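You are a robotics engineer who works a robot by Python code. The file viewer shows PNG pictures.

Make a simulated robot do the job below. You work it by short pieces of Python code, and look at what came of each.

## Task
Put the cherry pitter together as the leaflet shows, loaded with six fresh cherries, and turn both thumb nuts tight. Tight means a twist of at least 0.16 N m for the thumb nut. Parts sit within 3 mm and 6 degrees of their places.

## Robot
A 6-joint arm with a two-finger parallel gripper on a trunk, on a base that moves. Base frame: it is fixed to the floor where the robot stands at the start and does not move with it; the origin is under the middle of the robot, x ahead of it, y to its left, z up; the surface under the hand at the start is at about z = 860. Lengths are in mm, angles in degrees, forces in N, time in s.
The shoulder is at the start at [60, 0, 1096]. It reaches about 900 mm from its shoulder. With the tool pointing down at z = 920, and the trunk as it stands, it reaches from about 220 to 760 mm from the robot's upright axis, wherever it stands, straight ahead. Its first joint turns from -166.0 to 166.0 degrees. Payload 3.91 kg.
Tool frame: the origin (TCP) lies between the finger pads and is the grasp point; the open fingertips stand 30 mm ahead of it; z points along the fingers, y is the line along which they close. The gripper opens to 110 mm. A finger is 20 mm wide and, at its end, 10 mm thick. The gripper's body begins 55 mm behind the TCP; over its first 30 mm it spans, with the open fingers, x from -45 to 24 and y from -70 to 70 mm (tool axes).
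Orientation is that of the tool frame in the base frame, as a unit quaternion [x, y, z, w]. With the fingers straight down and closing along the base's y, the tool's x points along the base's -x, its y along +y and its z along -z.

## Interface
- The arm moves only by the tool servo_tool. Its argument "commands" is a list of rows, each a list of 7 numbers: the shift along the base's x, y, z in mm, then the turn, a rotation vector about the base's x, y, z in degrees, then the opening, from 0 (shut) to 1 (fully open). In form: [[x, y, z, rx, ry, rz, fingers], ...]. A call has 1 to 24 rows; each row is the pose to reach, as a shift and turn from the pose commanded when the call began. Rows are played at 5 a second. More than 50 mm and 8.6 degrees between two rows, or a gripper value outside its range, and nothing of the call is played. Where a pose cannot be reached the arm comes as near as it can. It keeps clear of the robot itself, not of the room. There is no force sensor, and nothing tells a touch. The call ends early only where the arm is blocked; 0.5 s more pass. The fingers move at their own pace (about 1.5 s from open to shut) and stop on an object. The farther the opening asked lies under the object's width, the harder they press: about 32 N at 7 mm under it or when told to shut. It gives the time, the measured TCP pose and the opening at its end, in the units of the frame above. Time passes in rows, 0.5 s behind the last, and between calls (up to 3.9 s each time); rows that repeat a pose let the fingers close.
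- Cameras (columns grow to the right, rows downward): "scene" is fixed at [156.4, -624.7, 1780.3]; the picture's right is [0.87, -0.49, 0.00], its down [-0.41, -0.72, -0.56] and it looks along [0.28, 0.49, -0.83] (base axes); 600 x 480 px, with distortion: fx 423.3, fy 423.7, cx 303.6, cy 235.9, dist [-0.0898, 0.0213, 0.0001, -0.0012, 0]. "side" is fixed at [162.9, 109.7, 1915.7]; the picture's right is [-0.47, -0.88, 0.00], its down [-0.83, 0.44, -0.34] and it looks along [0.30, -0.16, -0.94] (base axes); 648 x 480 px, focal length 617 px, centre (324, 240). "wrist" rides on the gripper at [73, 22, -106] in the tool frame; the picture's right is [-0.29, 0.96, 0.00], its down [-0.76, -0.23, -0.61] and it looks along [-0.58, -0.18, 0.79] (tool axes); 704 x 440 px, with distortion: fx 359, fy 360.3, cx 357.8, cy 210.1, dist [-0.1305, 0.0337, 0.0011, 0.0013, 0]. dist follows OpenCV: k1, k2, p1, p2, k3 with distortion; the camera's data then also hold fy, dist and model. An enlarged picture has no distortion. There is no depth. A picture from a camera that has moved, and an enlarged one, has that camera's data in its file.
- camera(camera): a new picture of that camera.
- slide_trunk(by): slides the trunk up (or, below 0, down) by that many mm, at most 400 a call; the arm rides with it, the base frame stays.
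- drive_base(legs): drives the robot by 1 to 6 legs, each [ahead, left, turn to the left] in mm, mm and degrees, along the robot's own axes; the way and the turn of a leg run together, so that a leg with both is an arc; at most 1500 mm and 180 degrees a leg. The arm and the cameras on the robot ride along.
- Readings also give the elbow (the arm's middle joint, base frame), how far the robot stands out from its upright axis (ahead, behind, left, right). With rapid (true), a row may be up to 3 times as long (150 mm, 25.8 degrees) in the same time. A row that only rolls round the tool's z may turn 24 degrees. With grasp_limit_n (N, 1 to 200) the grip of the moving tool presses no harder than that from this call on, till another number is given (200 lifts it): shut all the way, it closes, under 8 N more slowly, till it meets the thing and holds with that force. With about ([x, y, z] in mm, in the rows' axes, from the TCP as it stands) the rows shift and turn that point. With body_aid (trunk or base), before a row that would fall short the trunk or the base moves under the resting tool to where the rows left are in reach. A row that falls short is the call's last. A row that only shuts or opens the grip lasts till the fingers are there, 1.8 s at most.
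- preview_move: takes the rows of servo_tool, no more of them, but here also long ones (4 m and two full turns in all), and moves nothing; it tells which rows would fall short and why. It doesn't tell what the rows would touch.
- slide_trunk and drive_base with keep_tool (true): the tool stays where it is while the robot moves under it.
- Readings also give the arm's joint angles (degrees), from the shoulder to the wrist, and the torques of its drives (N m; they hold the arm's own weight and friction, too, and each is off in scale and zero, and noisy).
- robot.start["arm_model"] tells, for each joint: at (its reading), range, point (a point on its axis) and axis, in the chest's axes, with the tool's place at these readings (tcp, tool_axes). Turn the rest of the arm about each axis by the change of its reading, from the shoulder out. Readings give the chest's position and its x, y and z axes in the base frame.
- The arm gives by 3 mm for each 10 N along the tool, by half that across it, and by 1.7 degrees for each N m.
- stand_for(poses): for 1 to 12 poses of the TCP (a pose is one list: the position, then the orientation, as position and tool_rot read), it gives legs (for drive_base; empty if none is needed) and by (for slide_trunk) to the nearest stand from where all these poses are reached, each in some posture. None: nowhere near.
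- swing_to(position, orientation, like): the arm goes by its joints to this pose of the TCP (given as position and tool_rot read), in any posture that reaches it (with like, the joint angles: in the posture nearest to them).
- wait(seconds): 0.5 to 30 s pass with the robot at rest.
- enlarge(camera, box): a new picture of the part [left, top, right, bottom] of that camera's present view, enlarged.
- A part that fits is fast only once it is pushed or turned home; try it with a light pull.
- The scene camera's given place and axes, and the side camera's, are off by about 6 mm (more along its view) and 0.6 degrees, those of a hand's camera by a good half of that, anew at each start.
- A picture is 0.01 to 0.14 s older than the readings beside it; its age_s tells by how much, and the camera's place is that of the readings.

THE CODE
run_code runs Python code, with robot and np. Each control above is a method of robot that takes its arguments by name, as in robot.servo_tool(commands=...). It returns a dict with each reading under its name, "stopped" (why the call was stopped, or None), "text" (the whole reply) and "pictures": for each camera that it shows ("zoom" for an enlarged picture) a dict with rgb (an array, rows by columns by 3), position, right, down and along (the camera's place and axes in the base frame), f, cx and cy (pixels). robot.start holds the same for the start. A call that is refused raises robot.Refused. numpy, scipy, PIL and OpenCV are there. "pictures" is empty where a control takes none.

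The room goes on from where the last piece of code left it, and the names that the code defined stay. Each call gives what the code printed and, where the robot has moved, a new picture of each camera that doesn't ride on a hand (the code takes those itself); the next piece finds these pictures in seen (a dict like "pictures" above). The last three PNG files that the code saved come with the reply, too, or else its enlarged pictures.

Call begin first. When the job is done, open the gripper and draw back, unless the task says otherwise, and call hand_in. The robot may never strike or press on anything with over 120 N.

Request:
begin()

```text
The code runs in /workdir/runs/start0.
t: 0.0
position: [227.1, -372.4, 1136.0]
tool_rot: [0.0, 1.0, 0.0, 0.0]
width: 109.9
joint angles: [65.8, 18.6, 0.0, 85.3, 0.0, 76.0, -65.8]
joint torques: [-1.02, -12.05, 0.45, -6.72, -0.06, -0.02, -0.03]
elbow: [95.5, -79.0, 1449.2]
trunk travel left (down, up): [-536.0, 54.0]
robot x, y, heading: [-0.7, 0.2, 0.1]
stands out: [296.0, 296.0, 296.0, 441.0]
chest position: [0.0, 1.1, 1095.0]
chest axes: [[1.0, 0.0, 0.0], [0.0, 1.0, 0.0003], [0.0, -0.0003, 1.0]]
at 0 s; pictures: scene, side
```

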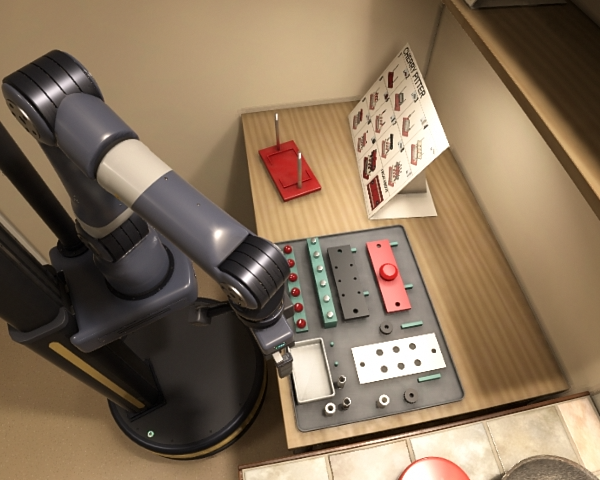

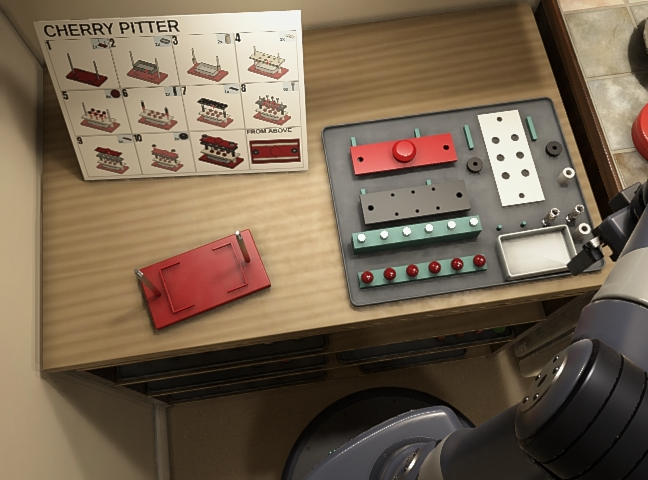

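```python
print(robot.start.keys())
print(robot.start['arm_model'])
from PIL import Image
def save(p,name): Image.fromarray(p['rgb']).save(name)
r=robot.enlarge(camera='side',box=[30,0,180,110]); save(r['pictures']['zoom'],'a.png'); print(r['text'])
r=robot.enlarge(camera='side',box=[165,0,315,110]); save(r['pictures']['zoom'],'b.png')
r=robot.enlarge(camera='side',box=[50,80,320,190]); save(r['pictures']['zoom'],'c.png')
print({k:v for k,v in r['pictures']['zoom'].items() if k!='rgb'}, r['pictures']['zoom']['rgb'].shape)
```

```text
dict_keys(['stopped', 'text', 't', 'position', 'tool_rot', 'width', 'joint angles', 'joint torques', 'elbow', 'trunk travel left (down, up)', 'robot x, y, heading', 'stands out', 'chest position', 'chest axes', 'pictures', 'arm_model'])
{'at': [65.77, 18.61, 0.0, 85.35, 0.0, 76.05, -65.78], 'range': [[-164.0, 164.0], [-84.0, 118.0], [0.0, 0.0], [2.0, 152.0], [-164.0, 164.0], [-115.0, 115.0], [-172.0, 172.0]], 'point': [[60.0, 0.3, -165.5], [59.9, 0.3, 0.2], [74.2, -31.4, 103.7], [95.9, -79.6, 354.7], [135.8, -168.1, 299.7], [226.8, -370.4, 244.7], [226.8, -370.4, 174.7]], 'axis': [[0.0, -0.0003, -1.0], [0.9119, 0.4103, -0.0001], [0.0, 0.0, 0.0], [0.9119, 0.4103, -0.0001], [0.3982, -0.8851, -0.2409], [0.9119, 0.4104, -0.0001], [0.0, -0.0003, -1.0]], 'slides': [False, False, False, False, False, False, False], 'tcp': [226.8, -370.4, 39.7], 'tool_axes': [[-1.0, -0.0001, 0.0], [-0.0001, 1.0, -0.0003], [0.0, -0.0003, -1.0]]}
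4.32 times; it has an f, cx and cy of its own
{'position': array([ 162.9,  109.7, 1915.7]), 'right': array([-0.4727, -0.8812,  0.    ]), 'down': array([-0.8275,  0.4439, -0.3439]), 'along': array([ 0.3031, -0.1626, -0.939 ]), 'f': 1481.3, 'cx': 657.6, 'cy': 492.0, 'age_s': 0.022} (480, 648, 3)
at 0 s; pictures: a.png, b.png, c.png
```

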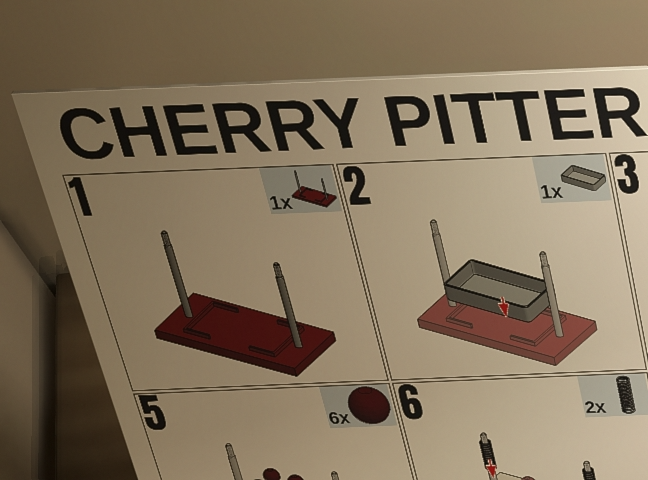

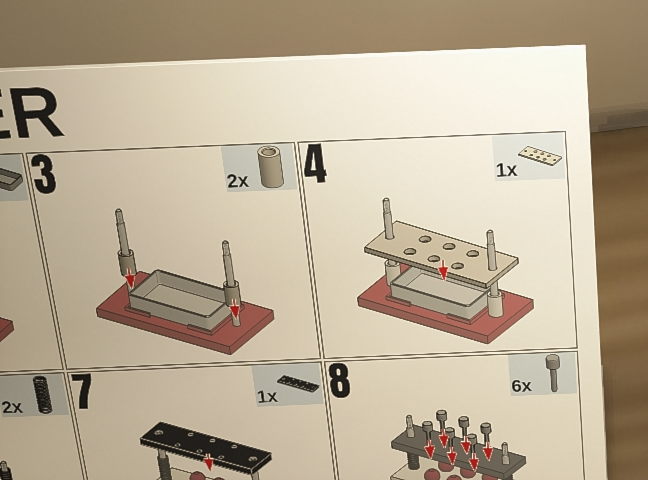

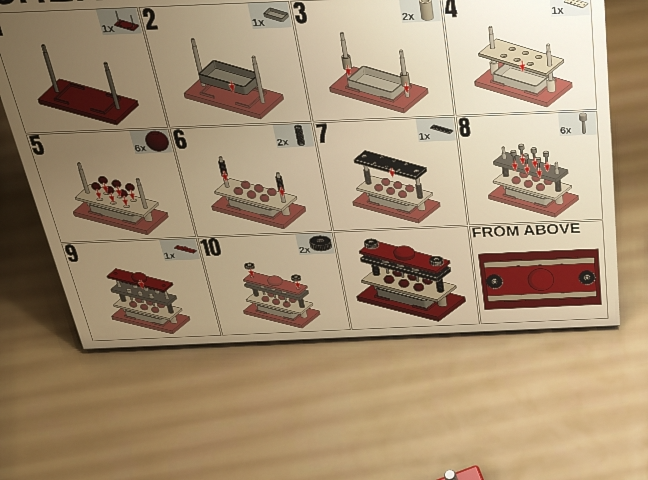

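```python
r=robot.enlarge(camera='side',box=[58,78,178,178]); save(r['pictures']['zoom'],'a.png')
r=robot.enlarge(camera='side',box=[185,72,305,172]); save(r['pictures']['zoom'],'b.png')
r=robot.enlarge(camera='side',box=[130,110,250,190]); save(r['pictures']['zoom'],'c.png')
```

```text
at 0 s; pictures: a.png, b.png, c.png
```

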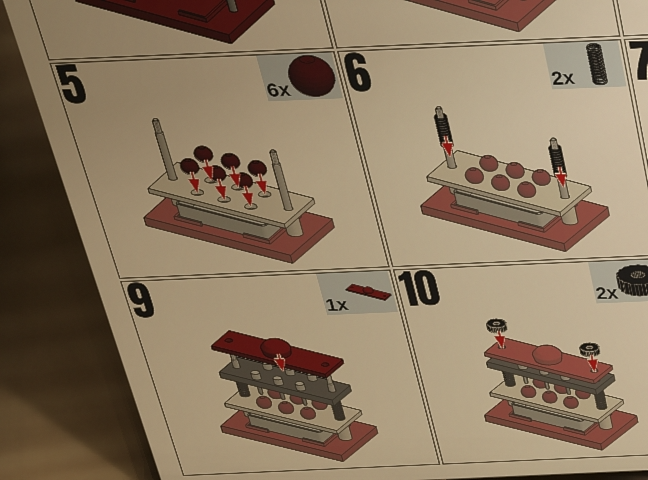

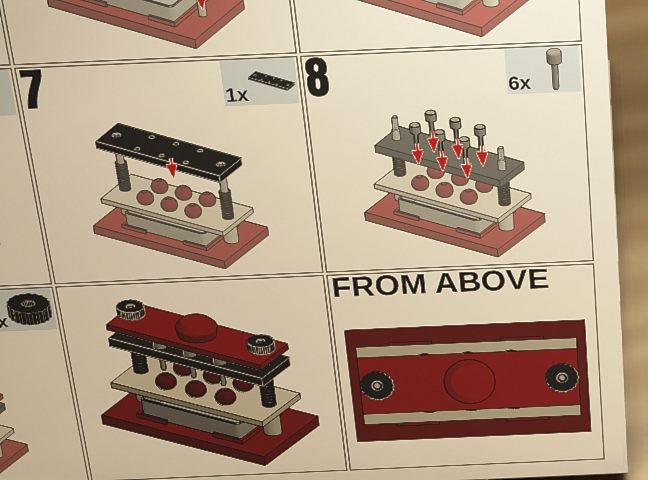

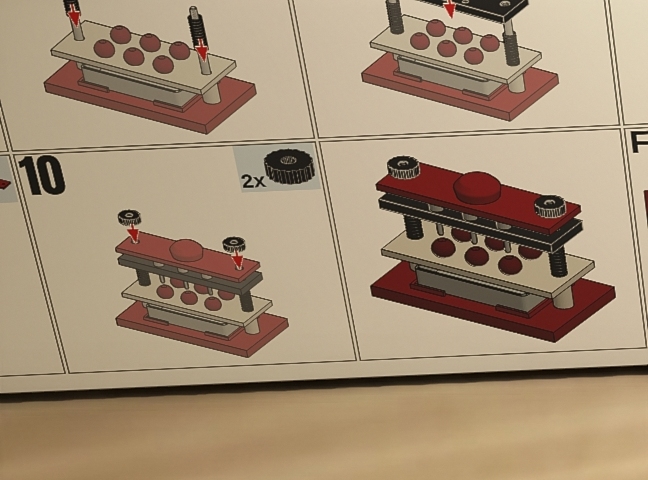

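```python
r=robot.enlarge(camera='side',box=[330,110,500,300]); save(r['pictures']['zoom'],'a.png')
r=robot.enlarge(camera='side',box=[450,100,620,290]); save(r['pictures']['zoom'],'b.png')
r=robot.enlarge(camera='side',box=[120,210,290,340]); save(r['pictures']['zoom'],'c.png')
```

```text
at 0 s; pictures: a.png, b.png, c.png
```

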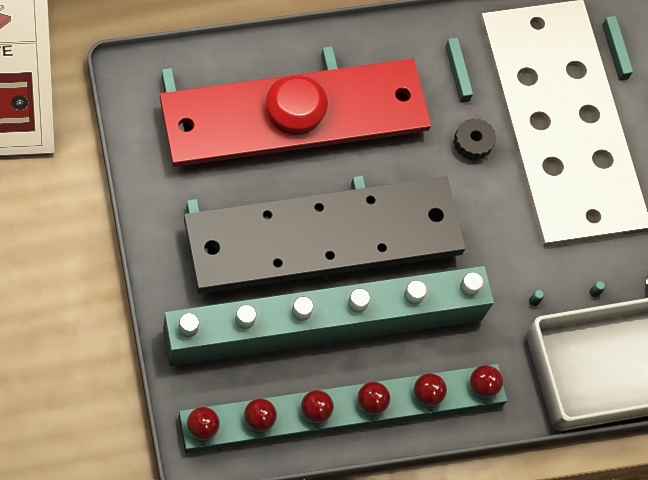

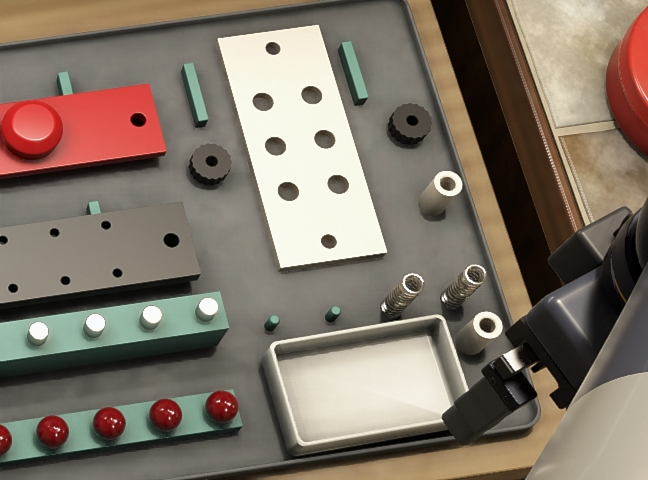

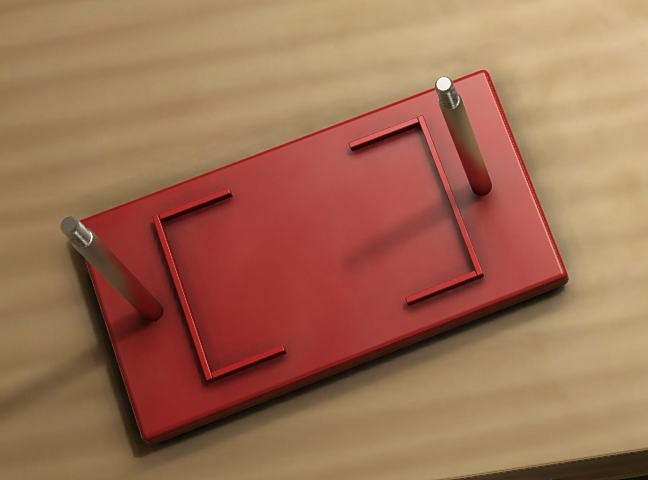

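```python
import cv2, time
from scipy.spatial.transform import Rotation as Rot
np.set_printoptions(precision=2,suppress=True,linewidth=150)
def Kof(p):
    K=np.array([[p['f'],0,p['cx']],[0,p.get('fy',p['f']),p['cy']],[0,0,1.]])
    d=np.array(p.get('dist',[0,0,0,0,0]),float)
    return K,d
def Rof(p): return np.array([p['right'],p['down'],p['along']],float).T
def ray(p,uv):
    K,d=Kof(p)
    n=cv2.undistortPointsIter(np.array([[uv]],float),K,d,None,None,(3,50,1e-9))[0,0]
    v=Rof(p)@np.array([n[0],n[1],1.]); return np.array(p['position'],float),v/np.linalg.norm(v)
def onz(p,uv,z):
    o,v=ray(p,uv); return o+v*(z-o[2])/v[2]
def proj(p,X):
    K,d=Kof(p); X=np.atleast_2d(np.array(X,float))
    Xc=(X-np.array(p['position']))@Rof(p)
    return cv2.projectPoints(Xc,np.zeros(3),np.zeros(3),K,d)[0][:,0].squeeze()
def tri(obs):
    A=np.zeros((3,3));b=np.zeros(3);rs=[]
    for p,uv in obs:
        o,v=ray(p,uv);M=np.eye(3)-np.outer(v,v);A+=M;b+=M@o;rs.append((o,M))
    X=np.linalg.solve(A,b)
    return X,[round(float(np.linalg.norm(M@(X-o))),2) for o,M in rs]
S0=robot.start['pictures']['side'];C0=robot.start['pictures']['scene']
for n,a,b in [('post L top',(139,271),(276,113)),('post R top',(237,232),(300,153)),('cherry1',(367,277),(288,249)),('cherry6',(479,261),(301,323)),('knob',(404,150),(388,271)),('nut1',(474,164),(386,328)),('nut2',(554,148),(410,396)),('pin1',(361,237),(314,241)),('pin6',(474,221),(330,315)),('whitehole',(499,119),(434,350)),('whitehole2',(521,195),(362,364))]:
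    print(n,*tri([(S0,a),(C0,b)]))
for uv in [(41,372),(300,338),(590,300),(155,331),(271,287),(352,305),(322,128),(550,98),(82,180),(309,171)]: print(uv,onz(S0,uv,860))
r=robot.camera(camera='wrist'); print(r['text']); W=r['pictures']['wrist']; save(W,'a.png'); print({k:v for k,v in W.items() if k!='rgb'})
```

```text
post L top [ 548.37  226.77 1010.53] [3.51, 3.51]
post R top [ 536.48   66.39 1001.7 ] [1.38, 1.38]
cherry1 [ 404.   -104.23  876.78] [2.26, 2.26]
cherry6 [ 335.54 -293.82  876.01] [1.76, 1.76]
knob [ 583.35 -285.73  887.22] [0.94, 0.94]
nut1 [ 503.64 -396.92  862.79] [0.06, 0.06]
nut2 [ 458.25 -548.65  866.54] [0.44, 0.44]
pin1 [ 467.34 -127.    896.81] [1.34, 1.34]
pin6 [ 397.69 -317.84  899.35] [0.84, 0.84]
whitehole [ 565.27 -494.49  862.43] [1.88, 1.88]
whitehole2 [ 408.45 -439.18  862.56] [0.6, 0.6]
(41, 372) [520.38 460.42 860.  ]
(300, 338) [364.87  48.23 860.  ]
(590, 300) [ 183.45 -432.27  860.  ]
(155, 331) [494.13 263.45 860.  ]
(271, 287) [469.9   51.59 860.  ]
(352, 305) [373.46 -58.99 860.  ]
(322, 128) [ 710.62 -179.69  860.  ]
(550, 98) [ 556.26 -611.47  860.  ]
(82, 180) [826.1  272.63 860.  ]
(309, 171) [ 640.13 -113.98  860.  ]
taken
{'position': array([ 156. , -349.7, 1240.7]), 'right': array([0.29, 0.96, 0.  ]), 'down': array([ 0.76, -0.23,  0.61]), 'along': array([ 0.58, -0.18, -0.79]), 'f': 359.0, 'cx': 357.8, 'cy': 210.1, 'fy': 360.3, 'dist': array([-0.13,  0.03,  0.  ,  0.  ,  0.  ]), 'model': 'radial', 'age_s': 0.041}
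at 0 s; pictures: a.png
```

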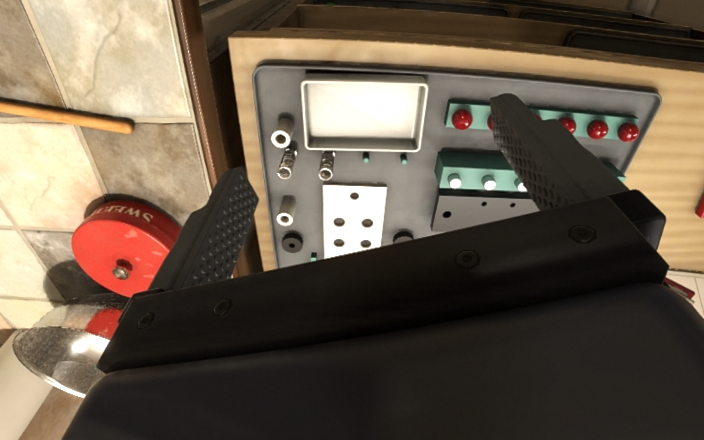

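```python
R0=Rot.from_quat([0,1,0,0])
def Ryaw(psi,tilt=0,roll=0):
    # yaw about base z; tilt about the tool's y
    return Rot.from_euler('z',psi,degrees=True)*Rot.from_euler('yx',[tilt,roll],degrees=True)*R0
class St: pass
st=St(); st.P=np.array(robot.start['position'],float); st.R=Rot.from_quat(robot.start['tool_rot']); st.g=1.0; st.last=robot.start
def yaw_of(R):
    m=(R*R0.inv()).as_matrix(); return np.degrees(np.arctan2(m[1,0],m[0,0]))
def meas(r=None):
    r=r or st.last; return np.array(r['position'],float),Rot.from_quat(r['tool_rot'])
def rep(r=None,tag=''):
    r=r or st.last; P,R=meas(r)
    print(tag,'t',r['t'],'P',P,'err',P-st.P,'yaw %.2f'%yaw_of(R),'roterr',(R*st.R.inv()).as_rotvec(degrees=True),'w',r['width'],'stopped',r['stopped'])
def play(poses,**kw):
    # poses: list of (P,R,g), absolute commanded poses
    for i in range(0,len(poses),24):
        ch=poses[i:i+24]
        rows=[[*map(float,P-st.P),*map(float,(R*st.R.inv()).as_rotvec(degrees=True)),float(g)] for P,R,g in ch]
        r=robot.servo_tool(commands=rows,**kw); st.last=r
        st.P,st.R,st.g=np.array(ch[-1][0],float),ch[-1][1],ch[-1][2]
        if r['stopped']:
            print('STOPPED',r['text']); st.P,st.R=meas(r); raise RuntimeError('stopped')
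    return r
def seg(P0,R0_,P1,R1,g,step=40,astep=8):
    rv=(R1*R0_.inv()).as_rotvec(); n=int(max(1,np.ceil(np.linalg.norm(P1-P0)/step-1e-6),np.ceil(np.degrees(np.linalg.norm(rv))/astep-1e-6)))
    return [(P0+(P1-P0)*k/n,Rot.from_rotvec(rv*k/n)*R0_,g) for k in range(1,n+1)]
def goto(P=None,R=None,g=None,step=40,astep=8,hold=1,**kw):
    P=st.P.copy() if P is None else np.array(P,float)
    if R is None: R=st.R
    elif not isinstance(R,Rot): R=Ryaw(R)
    g=st.g if g is None else g
    ps=seg(st.P,st.R,P,R,g,step,astep); ps+=[ps[-1]]*hold
    return play(ps,**kw)
def rel(d,**kw): return goto(st.P+np.array(d,float),**kw)
def grip(w,n=0,**kw):
    return play([(st.P,st.R,w/110.)]*(1+n),**kw)
def snap(cam='wrist',box=None):
    r=robot.camera(camera=cam) if box is None else robot.enlarge(camera=cam,box=[int(round(b)) for b in box])
    p=dict(r['pictures'][cam if box is None else 'zoom']); p['cam']=cam
    p['tP'],p['tR']=meas(); return p
r=goto([400,-400,1100],-20); print(r['text']); rep(); print(r['pictures'].keys())
W1=snap(); save(W1,'a.png'); print({k:v for k,v in W1.items() if k!='rgb'}); np.set_printoptions(precision=5); print(W1['right'],W1['dist'],r['tool_rot']); np.set_printoptions(precision=2)
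```

```text
t: 2.5
position: [401.1, -401.0, 1097.8]
tool_rot: [0.175, 0.985, -0.002, 0.0]
width: 109.9
joint angles: [49.6, 38.1, 0.0, 63.7, -0.1, 78.0, -29.4]
joint torques: [-1.35, -18.36, 0.44, -6.57, -0.04, -0.03, 0.01]
elbow: [188.5, -154.2, 1398.1]
joints allow a turn about the tool's z of: [200.0, -140.0]
trunk travel left (down, up): [-536.0, 54.0]
robot x, y, heading: [-0.7, 0.2, 0.1]
stands out: [455.0, 296.0, 296.0, 470.0]
chest position: [0.5, 0.9, 1095.0]
chest axes: [[1.0, 0.0, -0.0005], [0.0, 1.0, 0.0005], [0.0005, -0.0005, 1.0]]
 t 2.5 P [ 401.1 -401.  1097.8] err [ 1.1 -1.  -2.2] yaw -20.15 roterr [-0.23  0.04 -0.15] w 109.9 stopped None
dict_keys([])
{'position': array([ 340.2, -354.9, 1201.8]), 'right': array([ 0.6,  0.8, -0. ]), 'down': array([ 0.63, -0.48,  0.61]), 'along': array([ 0.48, -0.37, -0.79]), 'f': 359.0, 'cx': 357.8, 'cy': 210.1, 'fy': 360.3, 'dist': array([-0.13,  0.03,  0.  ,  0.  ,  0.  ]), 'model': 'radial', 'age_s': 0.035, 'cam': 'wrist', 'tP': array([ 401.1, -401. , 1097.8]), 'tR': Rotation.from_matrix(array([[-0.94,  0.34, -0.  ],
                            [ 0.34,  0.94, -0.  ],
                            [-0.  , -0.  , -1.  ]]))}
[ 0.6022  0.7984 -0.0031] [-0.1305  0.0337  0.0011  0.0013  0.    ] [0.175, 0.985, -0.002, 0.0]
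at 2 s; pictures: scene, side, a.png
```

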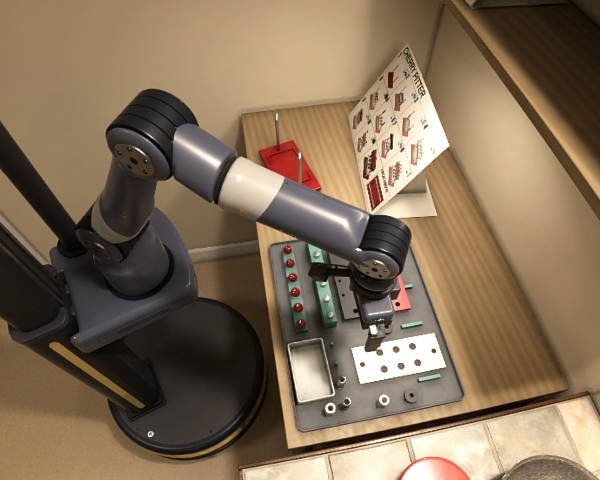

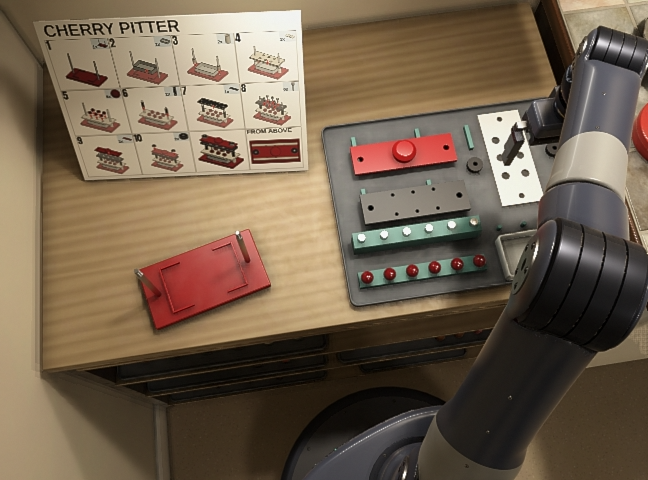

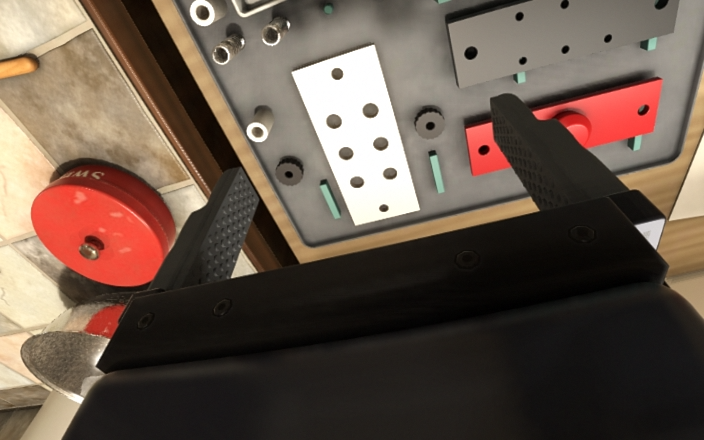

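```python
for n,a,b in [('TR',(300,10),(449,146)),('TL',(35,21),(409,43)),('BR',(309,171),(369,219)),('BL',(82,180),(348,116))]:
    print(n,*tri([(S0,a),(C0,b)]))
z=snap('scene',[295,230,425,360]); save(z,'a.png')
z2=snap('side',[215,215,275,265]); save(z2,'b.png')
z3=snap('scene',[250,100,335,205]); save(z3,'c.png')
```

```text
TR [ 784.89 -180.11 1116.99] [1.25, 1.25]
TL [ 968.8   200.25 1114.53] [2.62, 2.62]
BR [ 646.43 -115.75  854.89] [3.65, 3.65]
BL [834.87 274.21 849.42] [1.81, 1.81]
at 2 s; pictures: a.png, b.png, c.png
```

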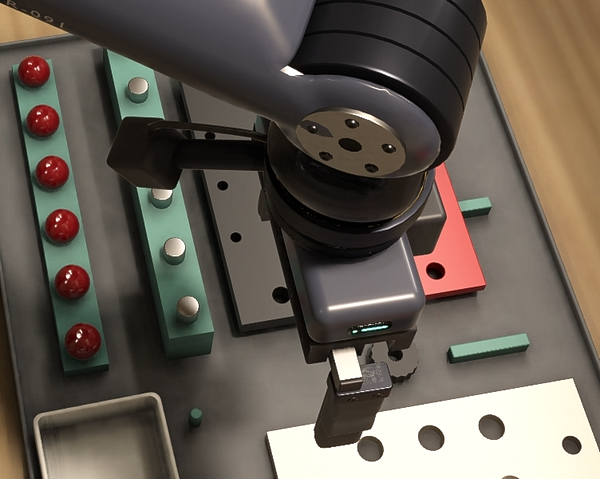

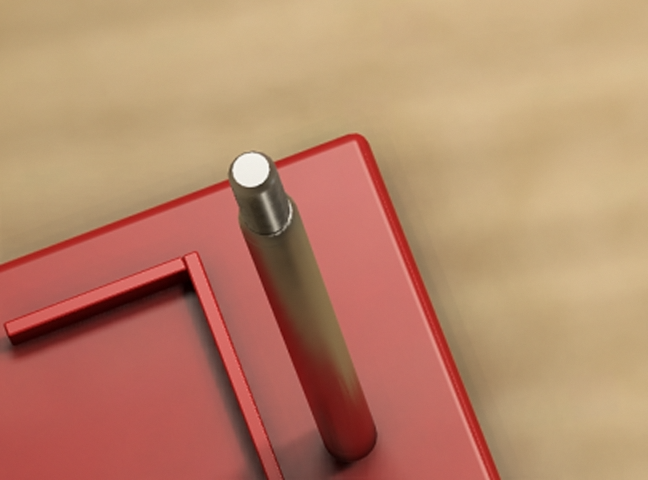

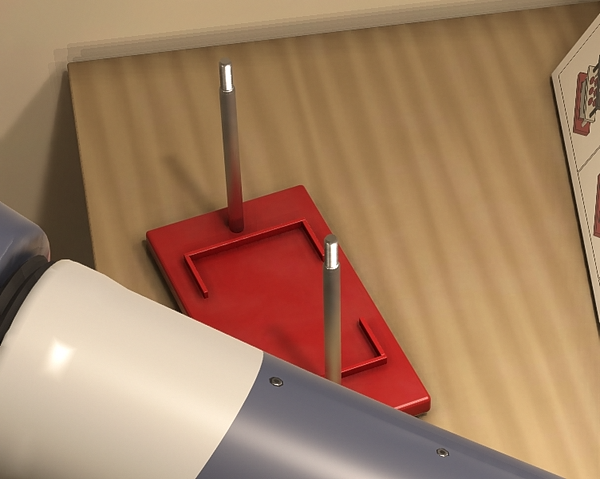

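```python
views=[]
def look(T,dist,psi,tilt=0,roll=0,box=(176,0,528,220),keep=True):
    R=Ryaw(psi,tilt,roll); P=np.array(T,float)-R.apply([0,0,dist])
    goto(P,R,hold=2); 
    a=snap(); b=snap(box=box)
    if keep: views.append((a,b))
    return a,b
T=[470,-330,865]
for psi,tilt,roll,d in [(-20,0,0,170),(25,0,0,170),(70,0,0,170),(-20,20,0,170),(-20,-20,0,190),(-20,0,20,190),(-20,0,-20,190),(-65,0,0,170),(-110,0,0,170),(-155,0,0,170)]:
    look(T,d,psi,tilt,roll); rep()
def sheet(ps,name,cols=2,scale=1.0):
    ims=[cv2.resize(p['rgb'] if isinstance(p,dict) else p,None,fx=scale,fy=scale,interpolation=cv2.INTER_AREA) for p in ps]
    h=max(i.shape[0] for i in ims);w=max(i.shape[1] for i in ims)
    rows=(len(ims)+cols-1)//cols; out=np.zeros((rows*h,cols*w,3),np.uint8)
    for k,i in enumerate(ims): out[k//cols*h:k//cols*h+i.shape[0],k%cols*w:k%cols*w+i.shape[1]]=i
    Image.fromarray(out).save(name)
sheet([v[0] for v in views],'a.png',3,0.7); save(views[0][1],'b.png')
```

```text
t 3.6 P [ 471.  -331.8 1031.7] err [ 1.  -1.8 -3.3] yaw -20.15 roterr [-0.21  0.15 -0.15] w 109.9 stopped None
 t 5.2 P [ 470.  -328.4 1034.6] err [ 0.   1.6 -0.4] yaw 25.29 roterr [-0.16  0.2   0.29] w 109.9 stopped None
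 t 6.9 P [ 470.  -328.  1034.8] err [ 0.   2.  -0.2] yaw 70.30 roterr [-0.04  0.25  0.3 ] w 109.9 stopped None
 t 10.0 P [ 525.1 -348.9 1024.2] err [ 0.46  0.99 -0.55] yaw -20.02 roterr [-0.13  0.02  0.03] w 109.9 stopped None
 t 12.0 P [ 408.6 -306.8 1041.1] err [-0.34  0.97 -2.44] yaw -20.00 roterr [0.02 0.   0.01] w 109.9 stopped None
 t 13.5 P [ 446.7 -390.9 1041.7] err [-1.07  0.16 -1.84] yaw -19.86 roterr [0.13 0.09 0.14] w 109.9 stopped None
 t 15.0 P [ 491.4 -267.3 1043.4] err [-0.83  1.64 -0.14] yaw -19.99 roterr [-0.11  0.    0.01] w 109.9 stopped None
 t 17.1 P [ 469.9 -329.6 1033.7] err [-0.1  0.4 -1.3] yaw -64.93 roterr [0.16 0.04 0.07] w 109.9 stopped None
 t 18.7 P [ 470.  -329.1 1033.8] err [ 0.   0.9 -1.2] yaw -110.20 roterr [ 0.25  0.04 -0.2 ] w 109.9 stopped None
 t 20.4 P [ 469.2 -329.2 1033.7] err [-0.8  0.8 -1.3] yaw -155.18 roterr [ 0.11  0.02 -0.18] w 109.9 stopped None
at 20 s; pictures: scene, side, a.png, b.png
```

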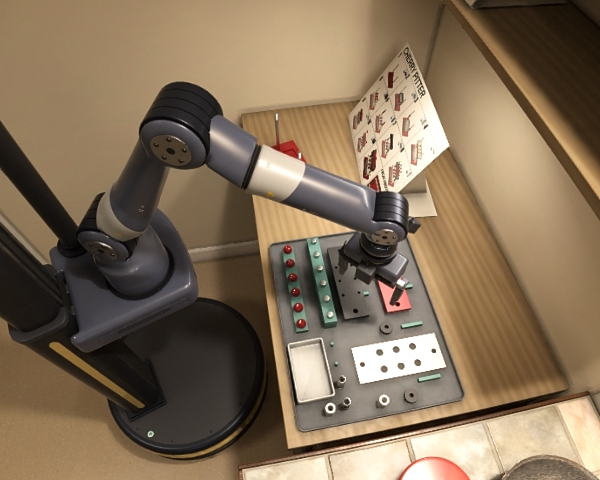

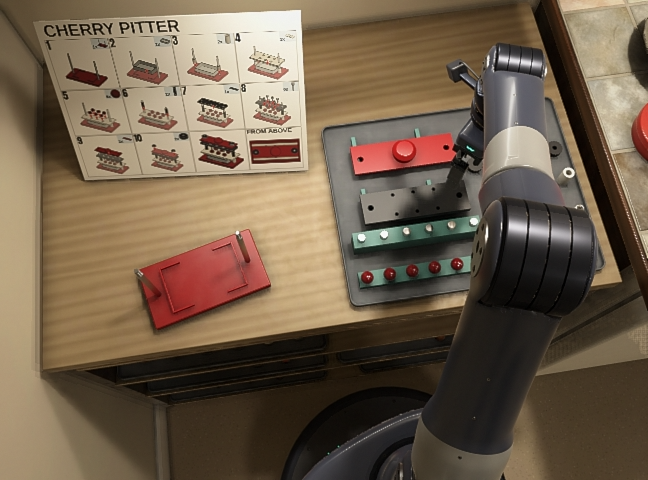

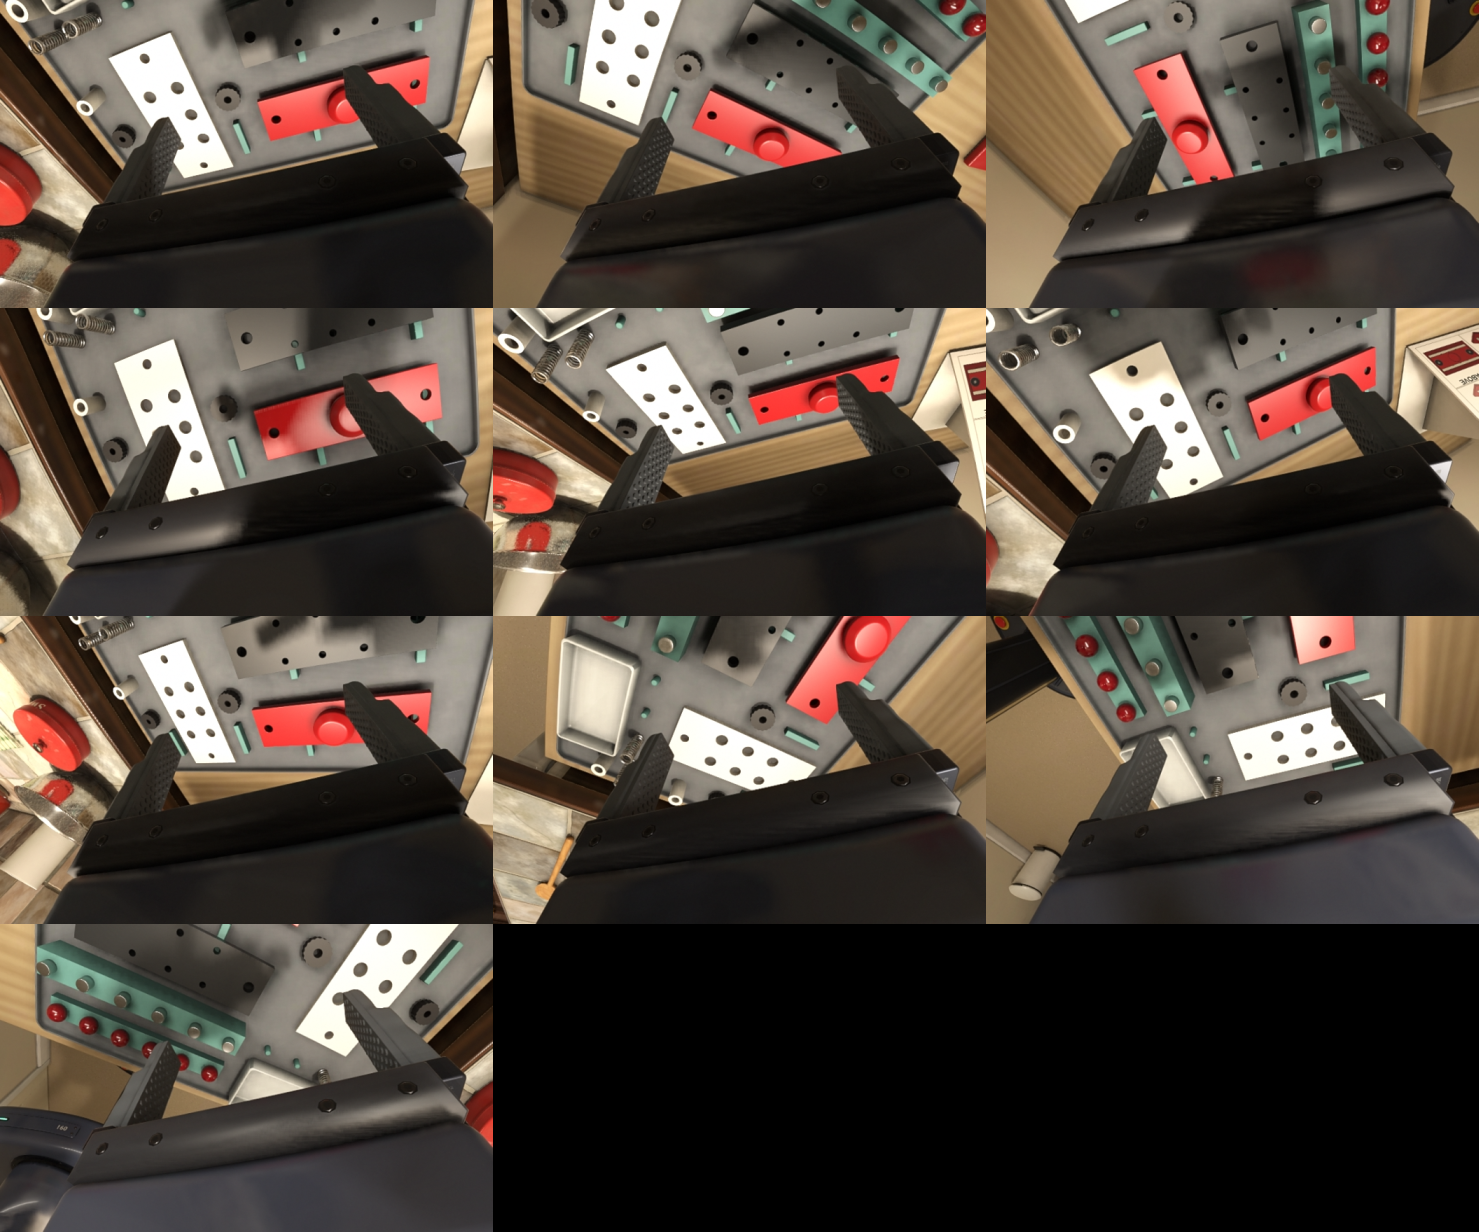

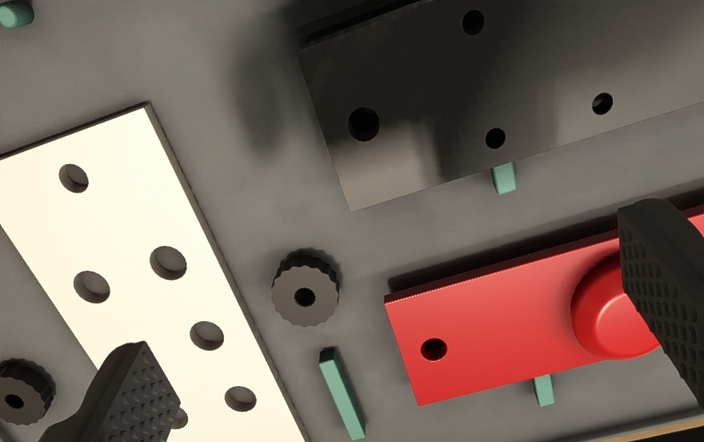

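```python
from scipy.ndimage import map_coordinates, gaussian_filter, gaussian_filter1d
from scipy.optimize import least_squares
def proj(p,X):
    K,d=Kof(p); X=np.array(X,float); sh=X.shape[:-1]
    Xc=(X.reshape(-1,3)-np.array(p['position']))@Rof(p)
    x=Xc[:,0]/Xc[:,2];y=Xc[:,1]/Xc[:,2];r2=x*x+y*y
    f=1+d[0]*r2+d[1]*r2*r2+d[4]*r2**3
    xd=x*f+2*d[2]*x*y+d[3]*(r2+2*x*x); yd=y*f+d[2]*(r2+2*y*y)+2*d[3]*x*y
    return np.stack([K[0,0]*xd+K[0,2],K[1,1]*yd+K[1,2]],-1).reshape(*sh,2)
def ortho(p,C,half,res,e1=(0,-1,0),e2=(-1,0,0),grid=0):
    hx,hy=(half,half) if np.isscalar(half) else half
    a=np.arange(-hx,hx+1e-6,res);b=np.arange(-hy,hy+1e-6,res)
    X=np.array(C,float)+a[None,:,None]*np.array(e1,float)+b[:,None,None]*np.array(e2,float)
    uv=proj(p,X).astype(np.float32)
    im=cv2.remap(p['rgb'],uv[...,0],uv[...,1],cv2.INTER_CUBIC)
    if grid:
        ov=im.copy()
        for k in range(-int(hx//grid),int(hx//grid)+1):
            c=int(round((k*grid+hx)/res)); ov[:,min(c,im.shape[1]-1)]=(255,255,0) if k==0 else (0,255,255)
        for k in range(-int(hy//grid),int(hy//grid)+1):
            c=int(round((k*grid+hy)/res)); ov[min(c,im.shape[0]-1),:]=(255,255,0) if k==0 else (0,255,255)
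        im=(im*0.6+ov*0.4).astype(np.uint8)
    return im
im=ortho(S0,[450,-350,868],(290,220),0.5,grid=50); Image.fromarray(im).save('a.png')
im=ortho(views[0][0],[450,-350,868],(290,220),0.5,grid=50); Image.fromarray(im).save('b.png')
```

```text
at 20 s; pictures: a.png, b.png
```

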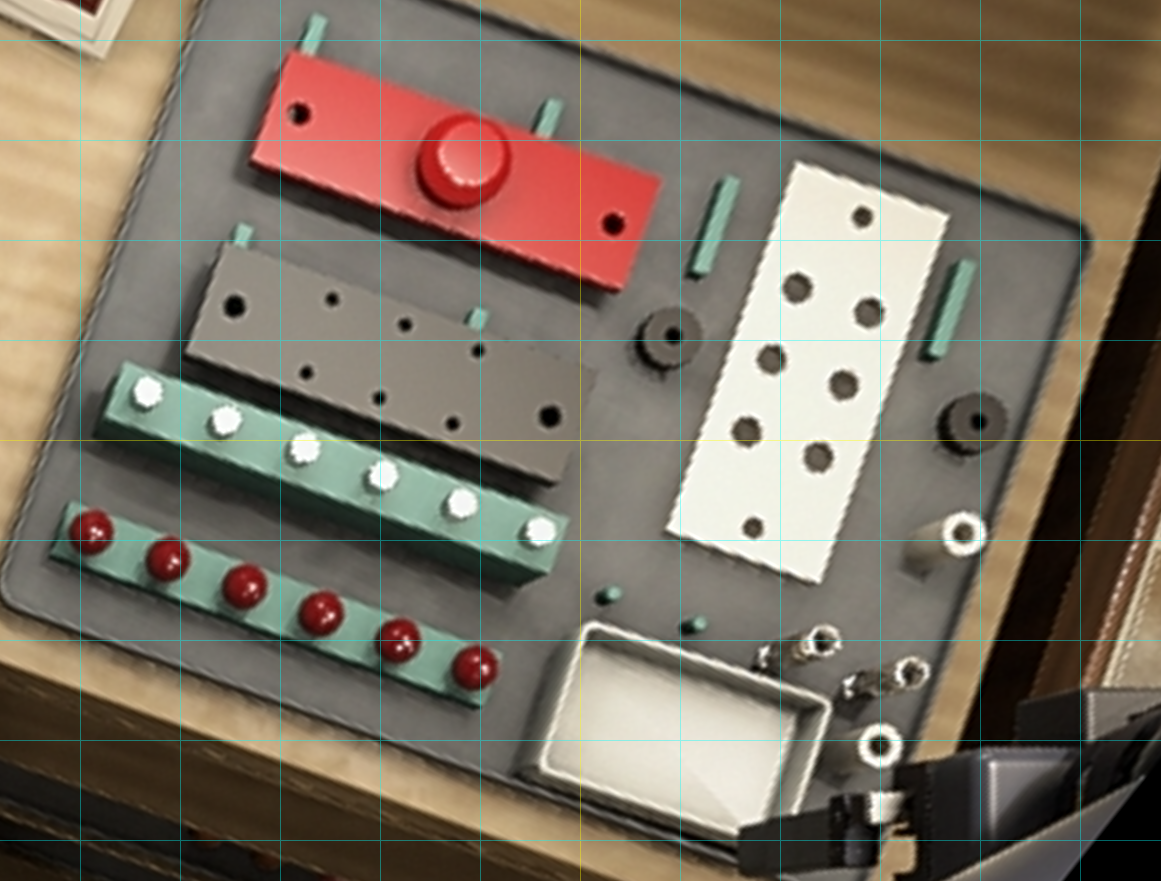

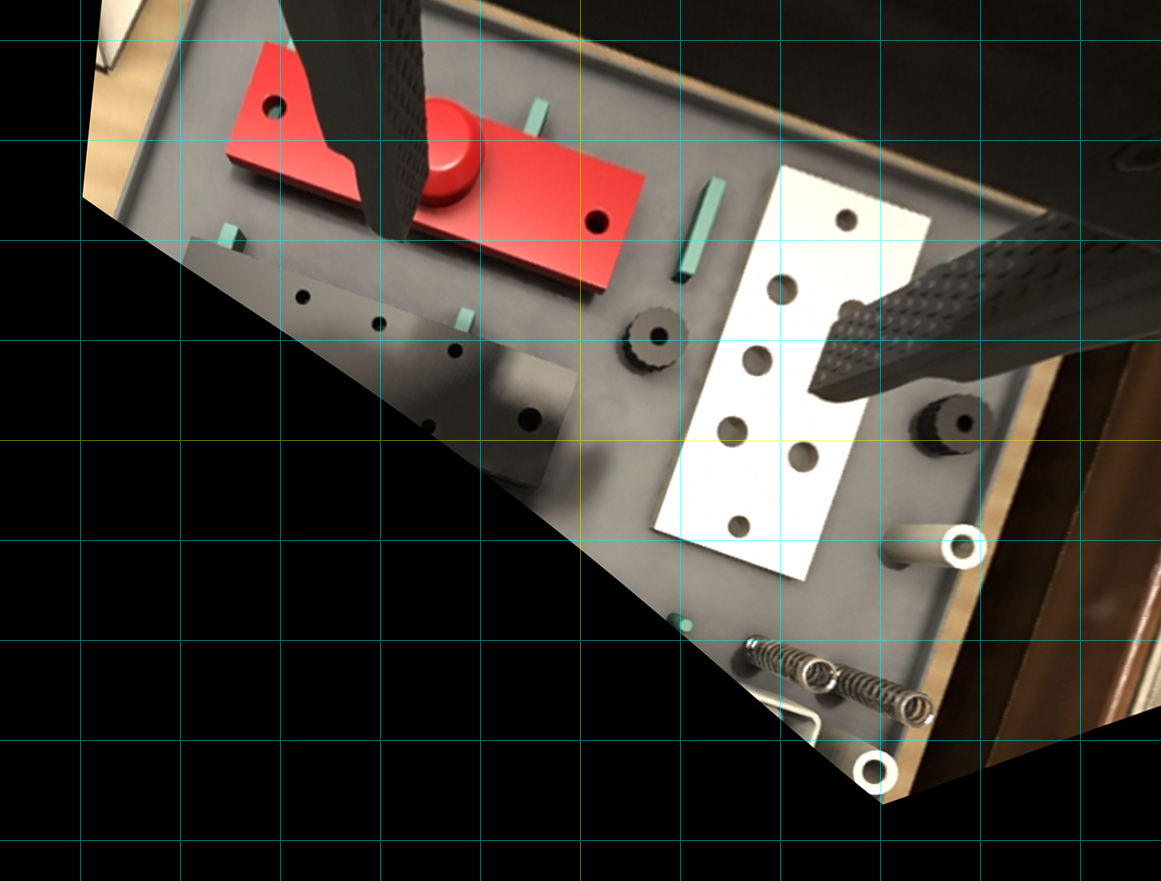

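```python
def gray(p,ch=None):
    key='g%s'%ch
    if key not in p:
        a=p['rgb'].astype(np.float32)
        p[key]=a.mean(2) if ch is None else (a[...,ch] if isinstance(ch,int) else a@np.array(ch,np.float32))
    return p[key]
def samp(p,X,ch=None):
    uv=proj(p,X); g=gray(p,ch)
    return map_coordinates(g,[uv[...,1],uv[...,0]],order=1,mode='constant',cval=np.nan)
def pxmm(p,C): return p['f']/abs(np.dot(np.array(C)-p['position'],p['along']))
def coarse(p,C,r,pol,srch,ch=None):
    res=0.25; ang=np.linspace(0,2*np.pi,32,endpoint=False); d=np.stack([np.cos(ang),np.sin(ang),0*ang],1)
    a=np.arange(-srch,srch+1e-6,res); G=np.array(C,float)+np.stack(np.meshgrid(a,a,[0],indexing='ij'),-1).reshape(-1,3)
    dl=max(0.7,1.2/pxmm(p,C))
    i=samp(p,G[:,None]+d*(r-dl),ch);o=samp(p,G[:,None]+d*(r+dl),ch)
    s=pol*(o-i)/(o+i+20); s=np.nan_to_num(s,nan=-1); s=np.sort(s,1)[:,3:24].mean(1)
    k=np.argmax(s); return G[k],s[k]
def circ(p,C,r,pol=1,w=1.2,ch=None,arc=(0,360),fixr=False,n=72,it=2):
    # pol=+1: brighter outside
    C=np.array(C,float); ang=np.radians(np.linspace(*arc,n,endpoint=False)); d=np.stack([np.cos(ang),np.sin(ang),0*ang],1)
    s=pxmm(p,C); ds=0.2/s
    for _ in range(it):
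        t=np.arange(-w-3/s,w+3/s,ds)
        I=samp(p,C+d[:,None]*(r+t)[None,:,None],ch)
        Gd=pol*gaussian_filter1d(I,4,axis=1,order=1,mode='nearest'); Gd[:,np.abs(t)>w]=-1e9
        ok=~np.isnan(I).any(1)
        Gd=np.nan_to_num(Gd,nan=-1e9); k=Gd.argmax(1); m=Gd.max(1); ok&=m>0.3
        if ok.sum()<n*0.4: return None
        pts=(C+d*(r+t[k])[:,None])[ok,:2]
        f=lambda x: np.linalg.norm(pts-x[:2],axis=1)-(r if fixr else x[2])
        o=least_squares(f,[C[0],C[1],r],loss='cauchy',f_scale=0.4/s)
        C[:2]=o.x[:2]; 
        if not fixr: r=o.x[2]
    e=np.abs(f(o.x)); return dict(C=C,r=r,inl=float((e<0.7/s).sum()/n),med=float(np.median(e)))
def o2w(c,r_,z,p=views[0][0]):
    X=np.array([670-0.5*r_,-60-0.5*c,868.]); return onz(p,proj(p,X),z)
marks={'w0':(o2w(846,220,866),5.75),'w1':(o2w(782,289,866),7.5),'w2':(o2w(757,360,866),7.5),'w3':(o2w(732,431,866),7.5),'w4':(o2w(853,315,866),7.5),'w5':(o2w(828,386,866),7.5),'w6':(o2w(803,457,866),7.5),'w7':(o2w(739,526,866),5.75),
'r0':(o2w(597,222,880),5.7),'r1':(o2w(275,106,880),5.7),'b0':(o2w(529,419,882),5.7),'b1':(o2w(455,351,882),3.5),'b2':(o2w(379,323,882),3.5),'b3':(o2w(303,297,882),3.5),'b4':(o2w(428,427,882),3.5),'b5':(o2w(352,400,882),3.5),'b6':(o2w(276,373,882),3.5),'b7':(o2w(200,304,882),5.7)}
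def detect(p,C,r,srch=5,pol=1,ch=None):
    uv=proj(p,C);h,w=p['rgb'].shape[:2]
    if np.dot(C-p['position'],p['along'])<0 or not(0<uv[0]<w and 0<uv[1]<h): return None
    c,s=coarse(p,C,r,pol,srch,ch)
    if s<0.12: return None
    f=circ(p,c,r,pol,ch=ch)
    if f is None or f['inl']<0.8 or abs(f['r']-r)>0.7: return None
    return f
obs=[]
for vi,(a,b) in enumerate(views):
    for n,(C,r) in marks.items():
        ch=0 if n[0]=='r' else None
        for p in (b,a):
            f=detect(p,C,r,6,ch=ch)
            if f: obs.append((vi,p,n,proj(p,f['C']),f['r'])); break
for n in marks:
    o=[(p,uv) for vi,p,m,uv,r in obs if m==n]
    if len(o)>1: print(n,*tri(o),np.round(np.mean([r for vi,p,m,uv,r in obs if m==n]),2))
```

```text
w0 [ 559.6  -482.89  869.1 ] [0.47, 2.97, 0.96, 0.12, 1.96, 0.1] 5.52
w1 [ 526.06 -452.53  868.31] [1.31, 2.21, 1.61, 0.68, 3.23, 0.85, 1.57, 5.1] 7.89
w2 [ 490.79 -440.65  868.08] [1.81, 2.3, 2.16, 0.97, 3.79, 1.21, 0.99, 4.09, 4.69] 7.92
w3 [ 455.08 -428.11  867.98] [1.79, 2.28, 2.25, 0.85, 3.82, 1.05, 0.99, 4.02, 4.57] 7.93
w4 [ 514.11 -489.69  867.69] [2.51, 1.49, 4.54, 1.65, 0.2, 3.79, 4.02] 7.8
w5 [ 478.67 -480.39  864.56] [2.35, 2.6, 1.5, 0.41, 2.71, 2.71] 7.81
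w6 [ 442.65 -461.99  869.42] [1.28, 1.19, 0.92, 2.29, 1.13, 1.58, 4.76] 7.91
w7 [ 407.73 -431.04  868.62] [1.89, 2.24, 0.9, 3.48, 1.27, 0.92, 3.9, 4.82] 5.74
r0 [ 552.92 -356.38  880.09] [1.22, 1.92, 4.39, 1.87, 0.5, 3.77, 0.49, 1.54, 4.71] 5.83
r1 [ 605.18 -201.38  883.38] [0.64, 1.06, 1.63, 1.87] 5.67
b0 [ 457.32 -324.13  884.06] [1.81, 1.6, 4.39, 2.64, 0.97, 4.35, 0.28, 1.03, 3.89, 4.5] 5.78
b1 [ 489.72 -288.9   884.07] [1.72, 1.7, 4.24, 2.59, 0.87, 4.47, 0.07, 0.98, 3.87, 4.43] 3.58
b2 [ 501.62 -252.76  884.59] [1.45, 1.56, 3.95, 2.37, 0.81, 4.08, 0.59, 4.88] 3.55
b3 [ 513.36 -216.81  886.14] [0.98, 2.17, 4.17, 2.0, 0.4, 3.25, 1.0] 3.51
b4 [ 453.74 -277.25  882.15] [2.81, 1.27, 3.89, 2.23, 0.41, 2.95, 3.26] 3.57
b5 [ 465.17 -241.75  883.35] [0.78, 2.86, 2.75, 3.29] 3.55
b6 [ 476.73 -204.6   878.26] [2.31, 2.31] 3.51
at 20 s; pictures: none, as the robot has not moved
```

```python
def corr(p,he,dv=None):
    q=dict(p); R=Rof(p); u,_,vt=np.linalg.svd(R); R=u@vt
    pos=np.array(p['position'],float)+R@he[3:6]; R=R@Rot.from_rotvec(he[:3],degrees=True).as_matrix()
    if dv is not None:
        Q=Rot.from_rotvec(dv[:3],degrees=True).as_matrix(); R=Q@R; pos=p['tP']+Q@(pos-p['tP'])+dv[3:]
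    q['position']=pos;q['right'],q['down'],q['along']=R.T
    return q
def BA(obs,marks,nv,sp=0.3,sr=0.05,he0=np.zeros(6)):
    names=[n for n in marks if sum(o[2]==n for o in obs)>1]; ob=[o for o in obs if o[2] in names]
    X0=np.array([tri([(corr(o[1],he0),o[3]) for o in ob if o[2]==n])[0] for n in names])
    groups={}
    for o in ob: groups.setdefault(id(o[1]),[]).append(o)
    def f(x):
        he=x[:6];dv=x[6:6+6*nv].reshape(nv,6);X=x[6+6*nv:].reshape(-1,3);res=[]
        for g in groups.values():
            q=corr(g[0][1],he,dv[g[0][0]])
            res.append(((proj(q,X[[names.index(o[2]) for o in g]])-np.array([o[3] for o in g]))/0.25).ravel())
        return np.concatenate(res+[(dv[:,:3]/sr).ravel(),(dv[:,3:]/sp).ravel(),he[:3]/0.5,he[3:]/4])
    o=least_squares(f,np.r_[he0,np.zeros(6*nv),X0.ravel()],loss='soft_l1')
    x=o.x; cov=np.linalg.inv(o.jac.T@o.jac)
    print('he',x[:6],'sd',np.sqrt(np.diag(cov))[:6],'rms px',np.sqrt(np.mean(o.fun[:2*len(ob)]**2))*0.25)
    return x[:6],x[6:6+6*nv].reshape(nv,6),dict(zip(names,x[6+6*nv:].reshape(-1,3)))
HE,dv,M=BA(obs,marks,len(views))
print(dv)
for n in M: print(n,M[n])
print(np.linalg.norm(M['w0']-M['w7']),np.linalg.norm(M['r0']-M['r1']))
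```

```text
he [-0.13 -0.13 -0.18 -2.03  0.53  2.63] sd [0.05 0.09 0.11 0.32 1.48 3.25] rms px 0.10770116229132695
[[-0.04  0.    0.05 -0.2  -0.31  0.49]
 [ 0.11  0.04 -0.01 -0.63  1.07  0.62]
 [ 0.02 -0.02  0.01  0.45  0.13  0.32]
 [-0.03  0.04 -0.01 -1.14 -0.79 -0.05]
 [ 0.   -0.03  0.03  0.51  0.22  0.18]
 [-0.16 -0.01 -0.04  0.16 -1.24 -0.02]
 [-0.01  0.03  0.07 -0.36  0.27 -0.06]
 [ 0.05 -0.07 -0.03  1.12  0.02 -0.89]
 [ 0.06  0.01  0.02 -0.15  0.06 -1.29]
 [-0.02 -0.02 -0.05  0.17 -0.08 -0.25]]
w0 [ 558.74 -484.72  871.35]
w1 [ 524.59 -453.05  871.24]
w2 [ 489.43 -440.72  871.34]
w3 [ 454.31 -428.4   871.34]
w4 [ 512.24 -488.28  871.11]
w5 [ 477.09 -475.92  871.17]
w6 [ 442.   -463.55  871.34]
w7 [ 407.47 -431.69  871.46]
r0 [ 551.02 -358.17  883.04]
r1 [ 603.52 -206.56  883.06]
b0 [ 456.97 -326.    887.29]
b1 [ 488.71 -291.41  887.25]
b2 [ 500.93 -256.28  887.28]
b3 [ 513.11 -221.16  887.33]
b4 [ 453.55 -279.2   887.34]
b5 [ 465.77 -244.07  887.31]
b6 [ 478.02 -208.93  887.3 ]
160.29532363415026 160.43631929599573
at 20 s; pictures: none, as the robot has not moved
```

```python
goto([450,-200,1110],-20)
bviews=[]
def look2(P,R,boxes=((176,0,528,220),)):
    goto(P,R,hold=2); return [snap()]+[snap(box=b) for b in boxes]
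for P,psi in [([500,145,1090],0),([530,100,1080],80),([510,190,1080],-80),([470,145,1090],0)]:
    bviews.append(look2(P,psi)); rep()
sheet([v[0] for v in bviews],'a.png',2); sheet([v[1] for v in bviews],'b.png',2)
```

```text
t 27.2 P [ 498.9  145.6 1089. ] err [-1.1  0.6 -1. ] yaw -0.34 roterr [-0.11  0.   -0.34] w 109.9 stopped None
 t 29.7 P [ 529.3   99.9 1079.5] err [-0.7 -0.1 -0.5] yaw 80.02 roterr [-0.01 -0.16  0.02] w 109.9 stopped None
 t 34.2 P [ 509.1  191.8 1079.5] err [-0.9  1.8 -0.5] yaw -80.18 roterr [ 0.01 -0.16 -0.18] w 109.9 stopped None
 t 36.7 P [ 468.8  146.  1089. ] err [-1.2  1.  -1. ] yaw 0.00 roterr [ 0.11  0.   -0.  ] w 109.9 stopped None
at 37 s; pictures: scene, side, a.png, b.png
```

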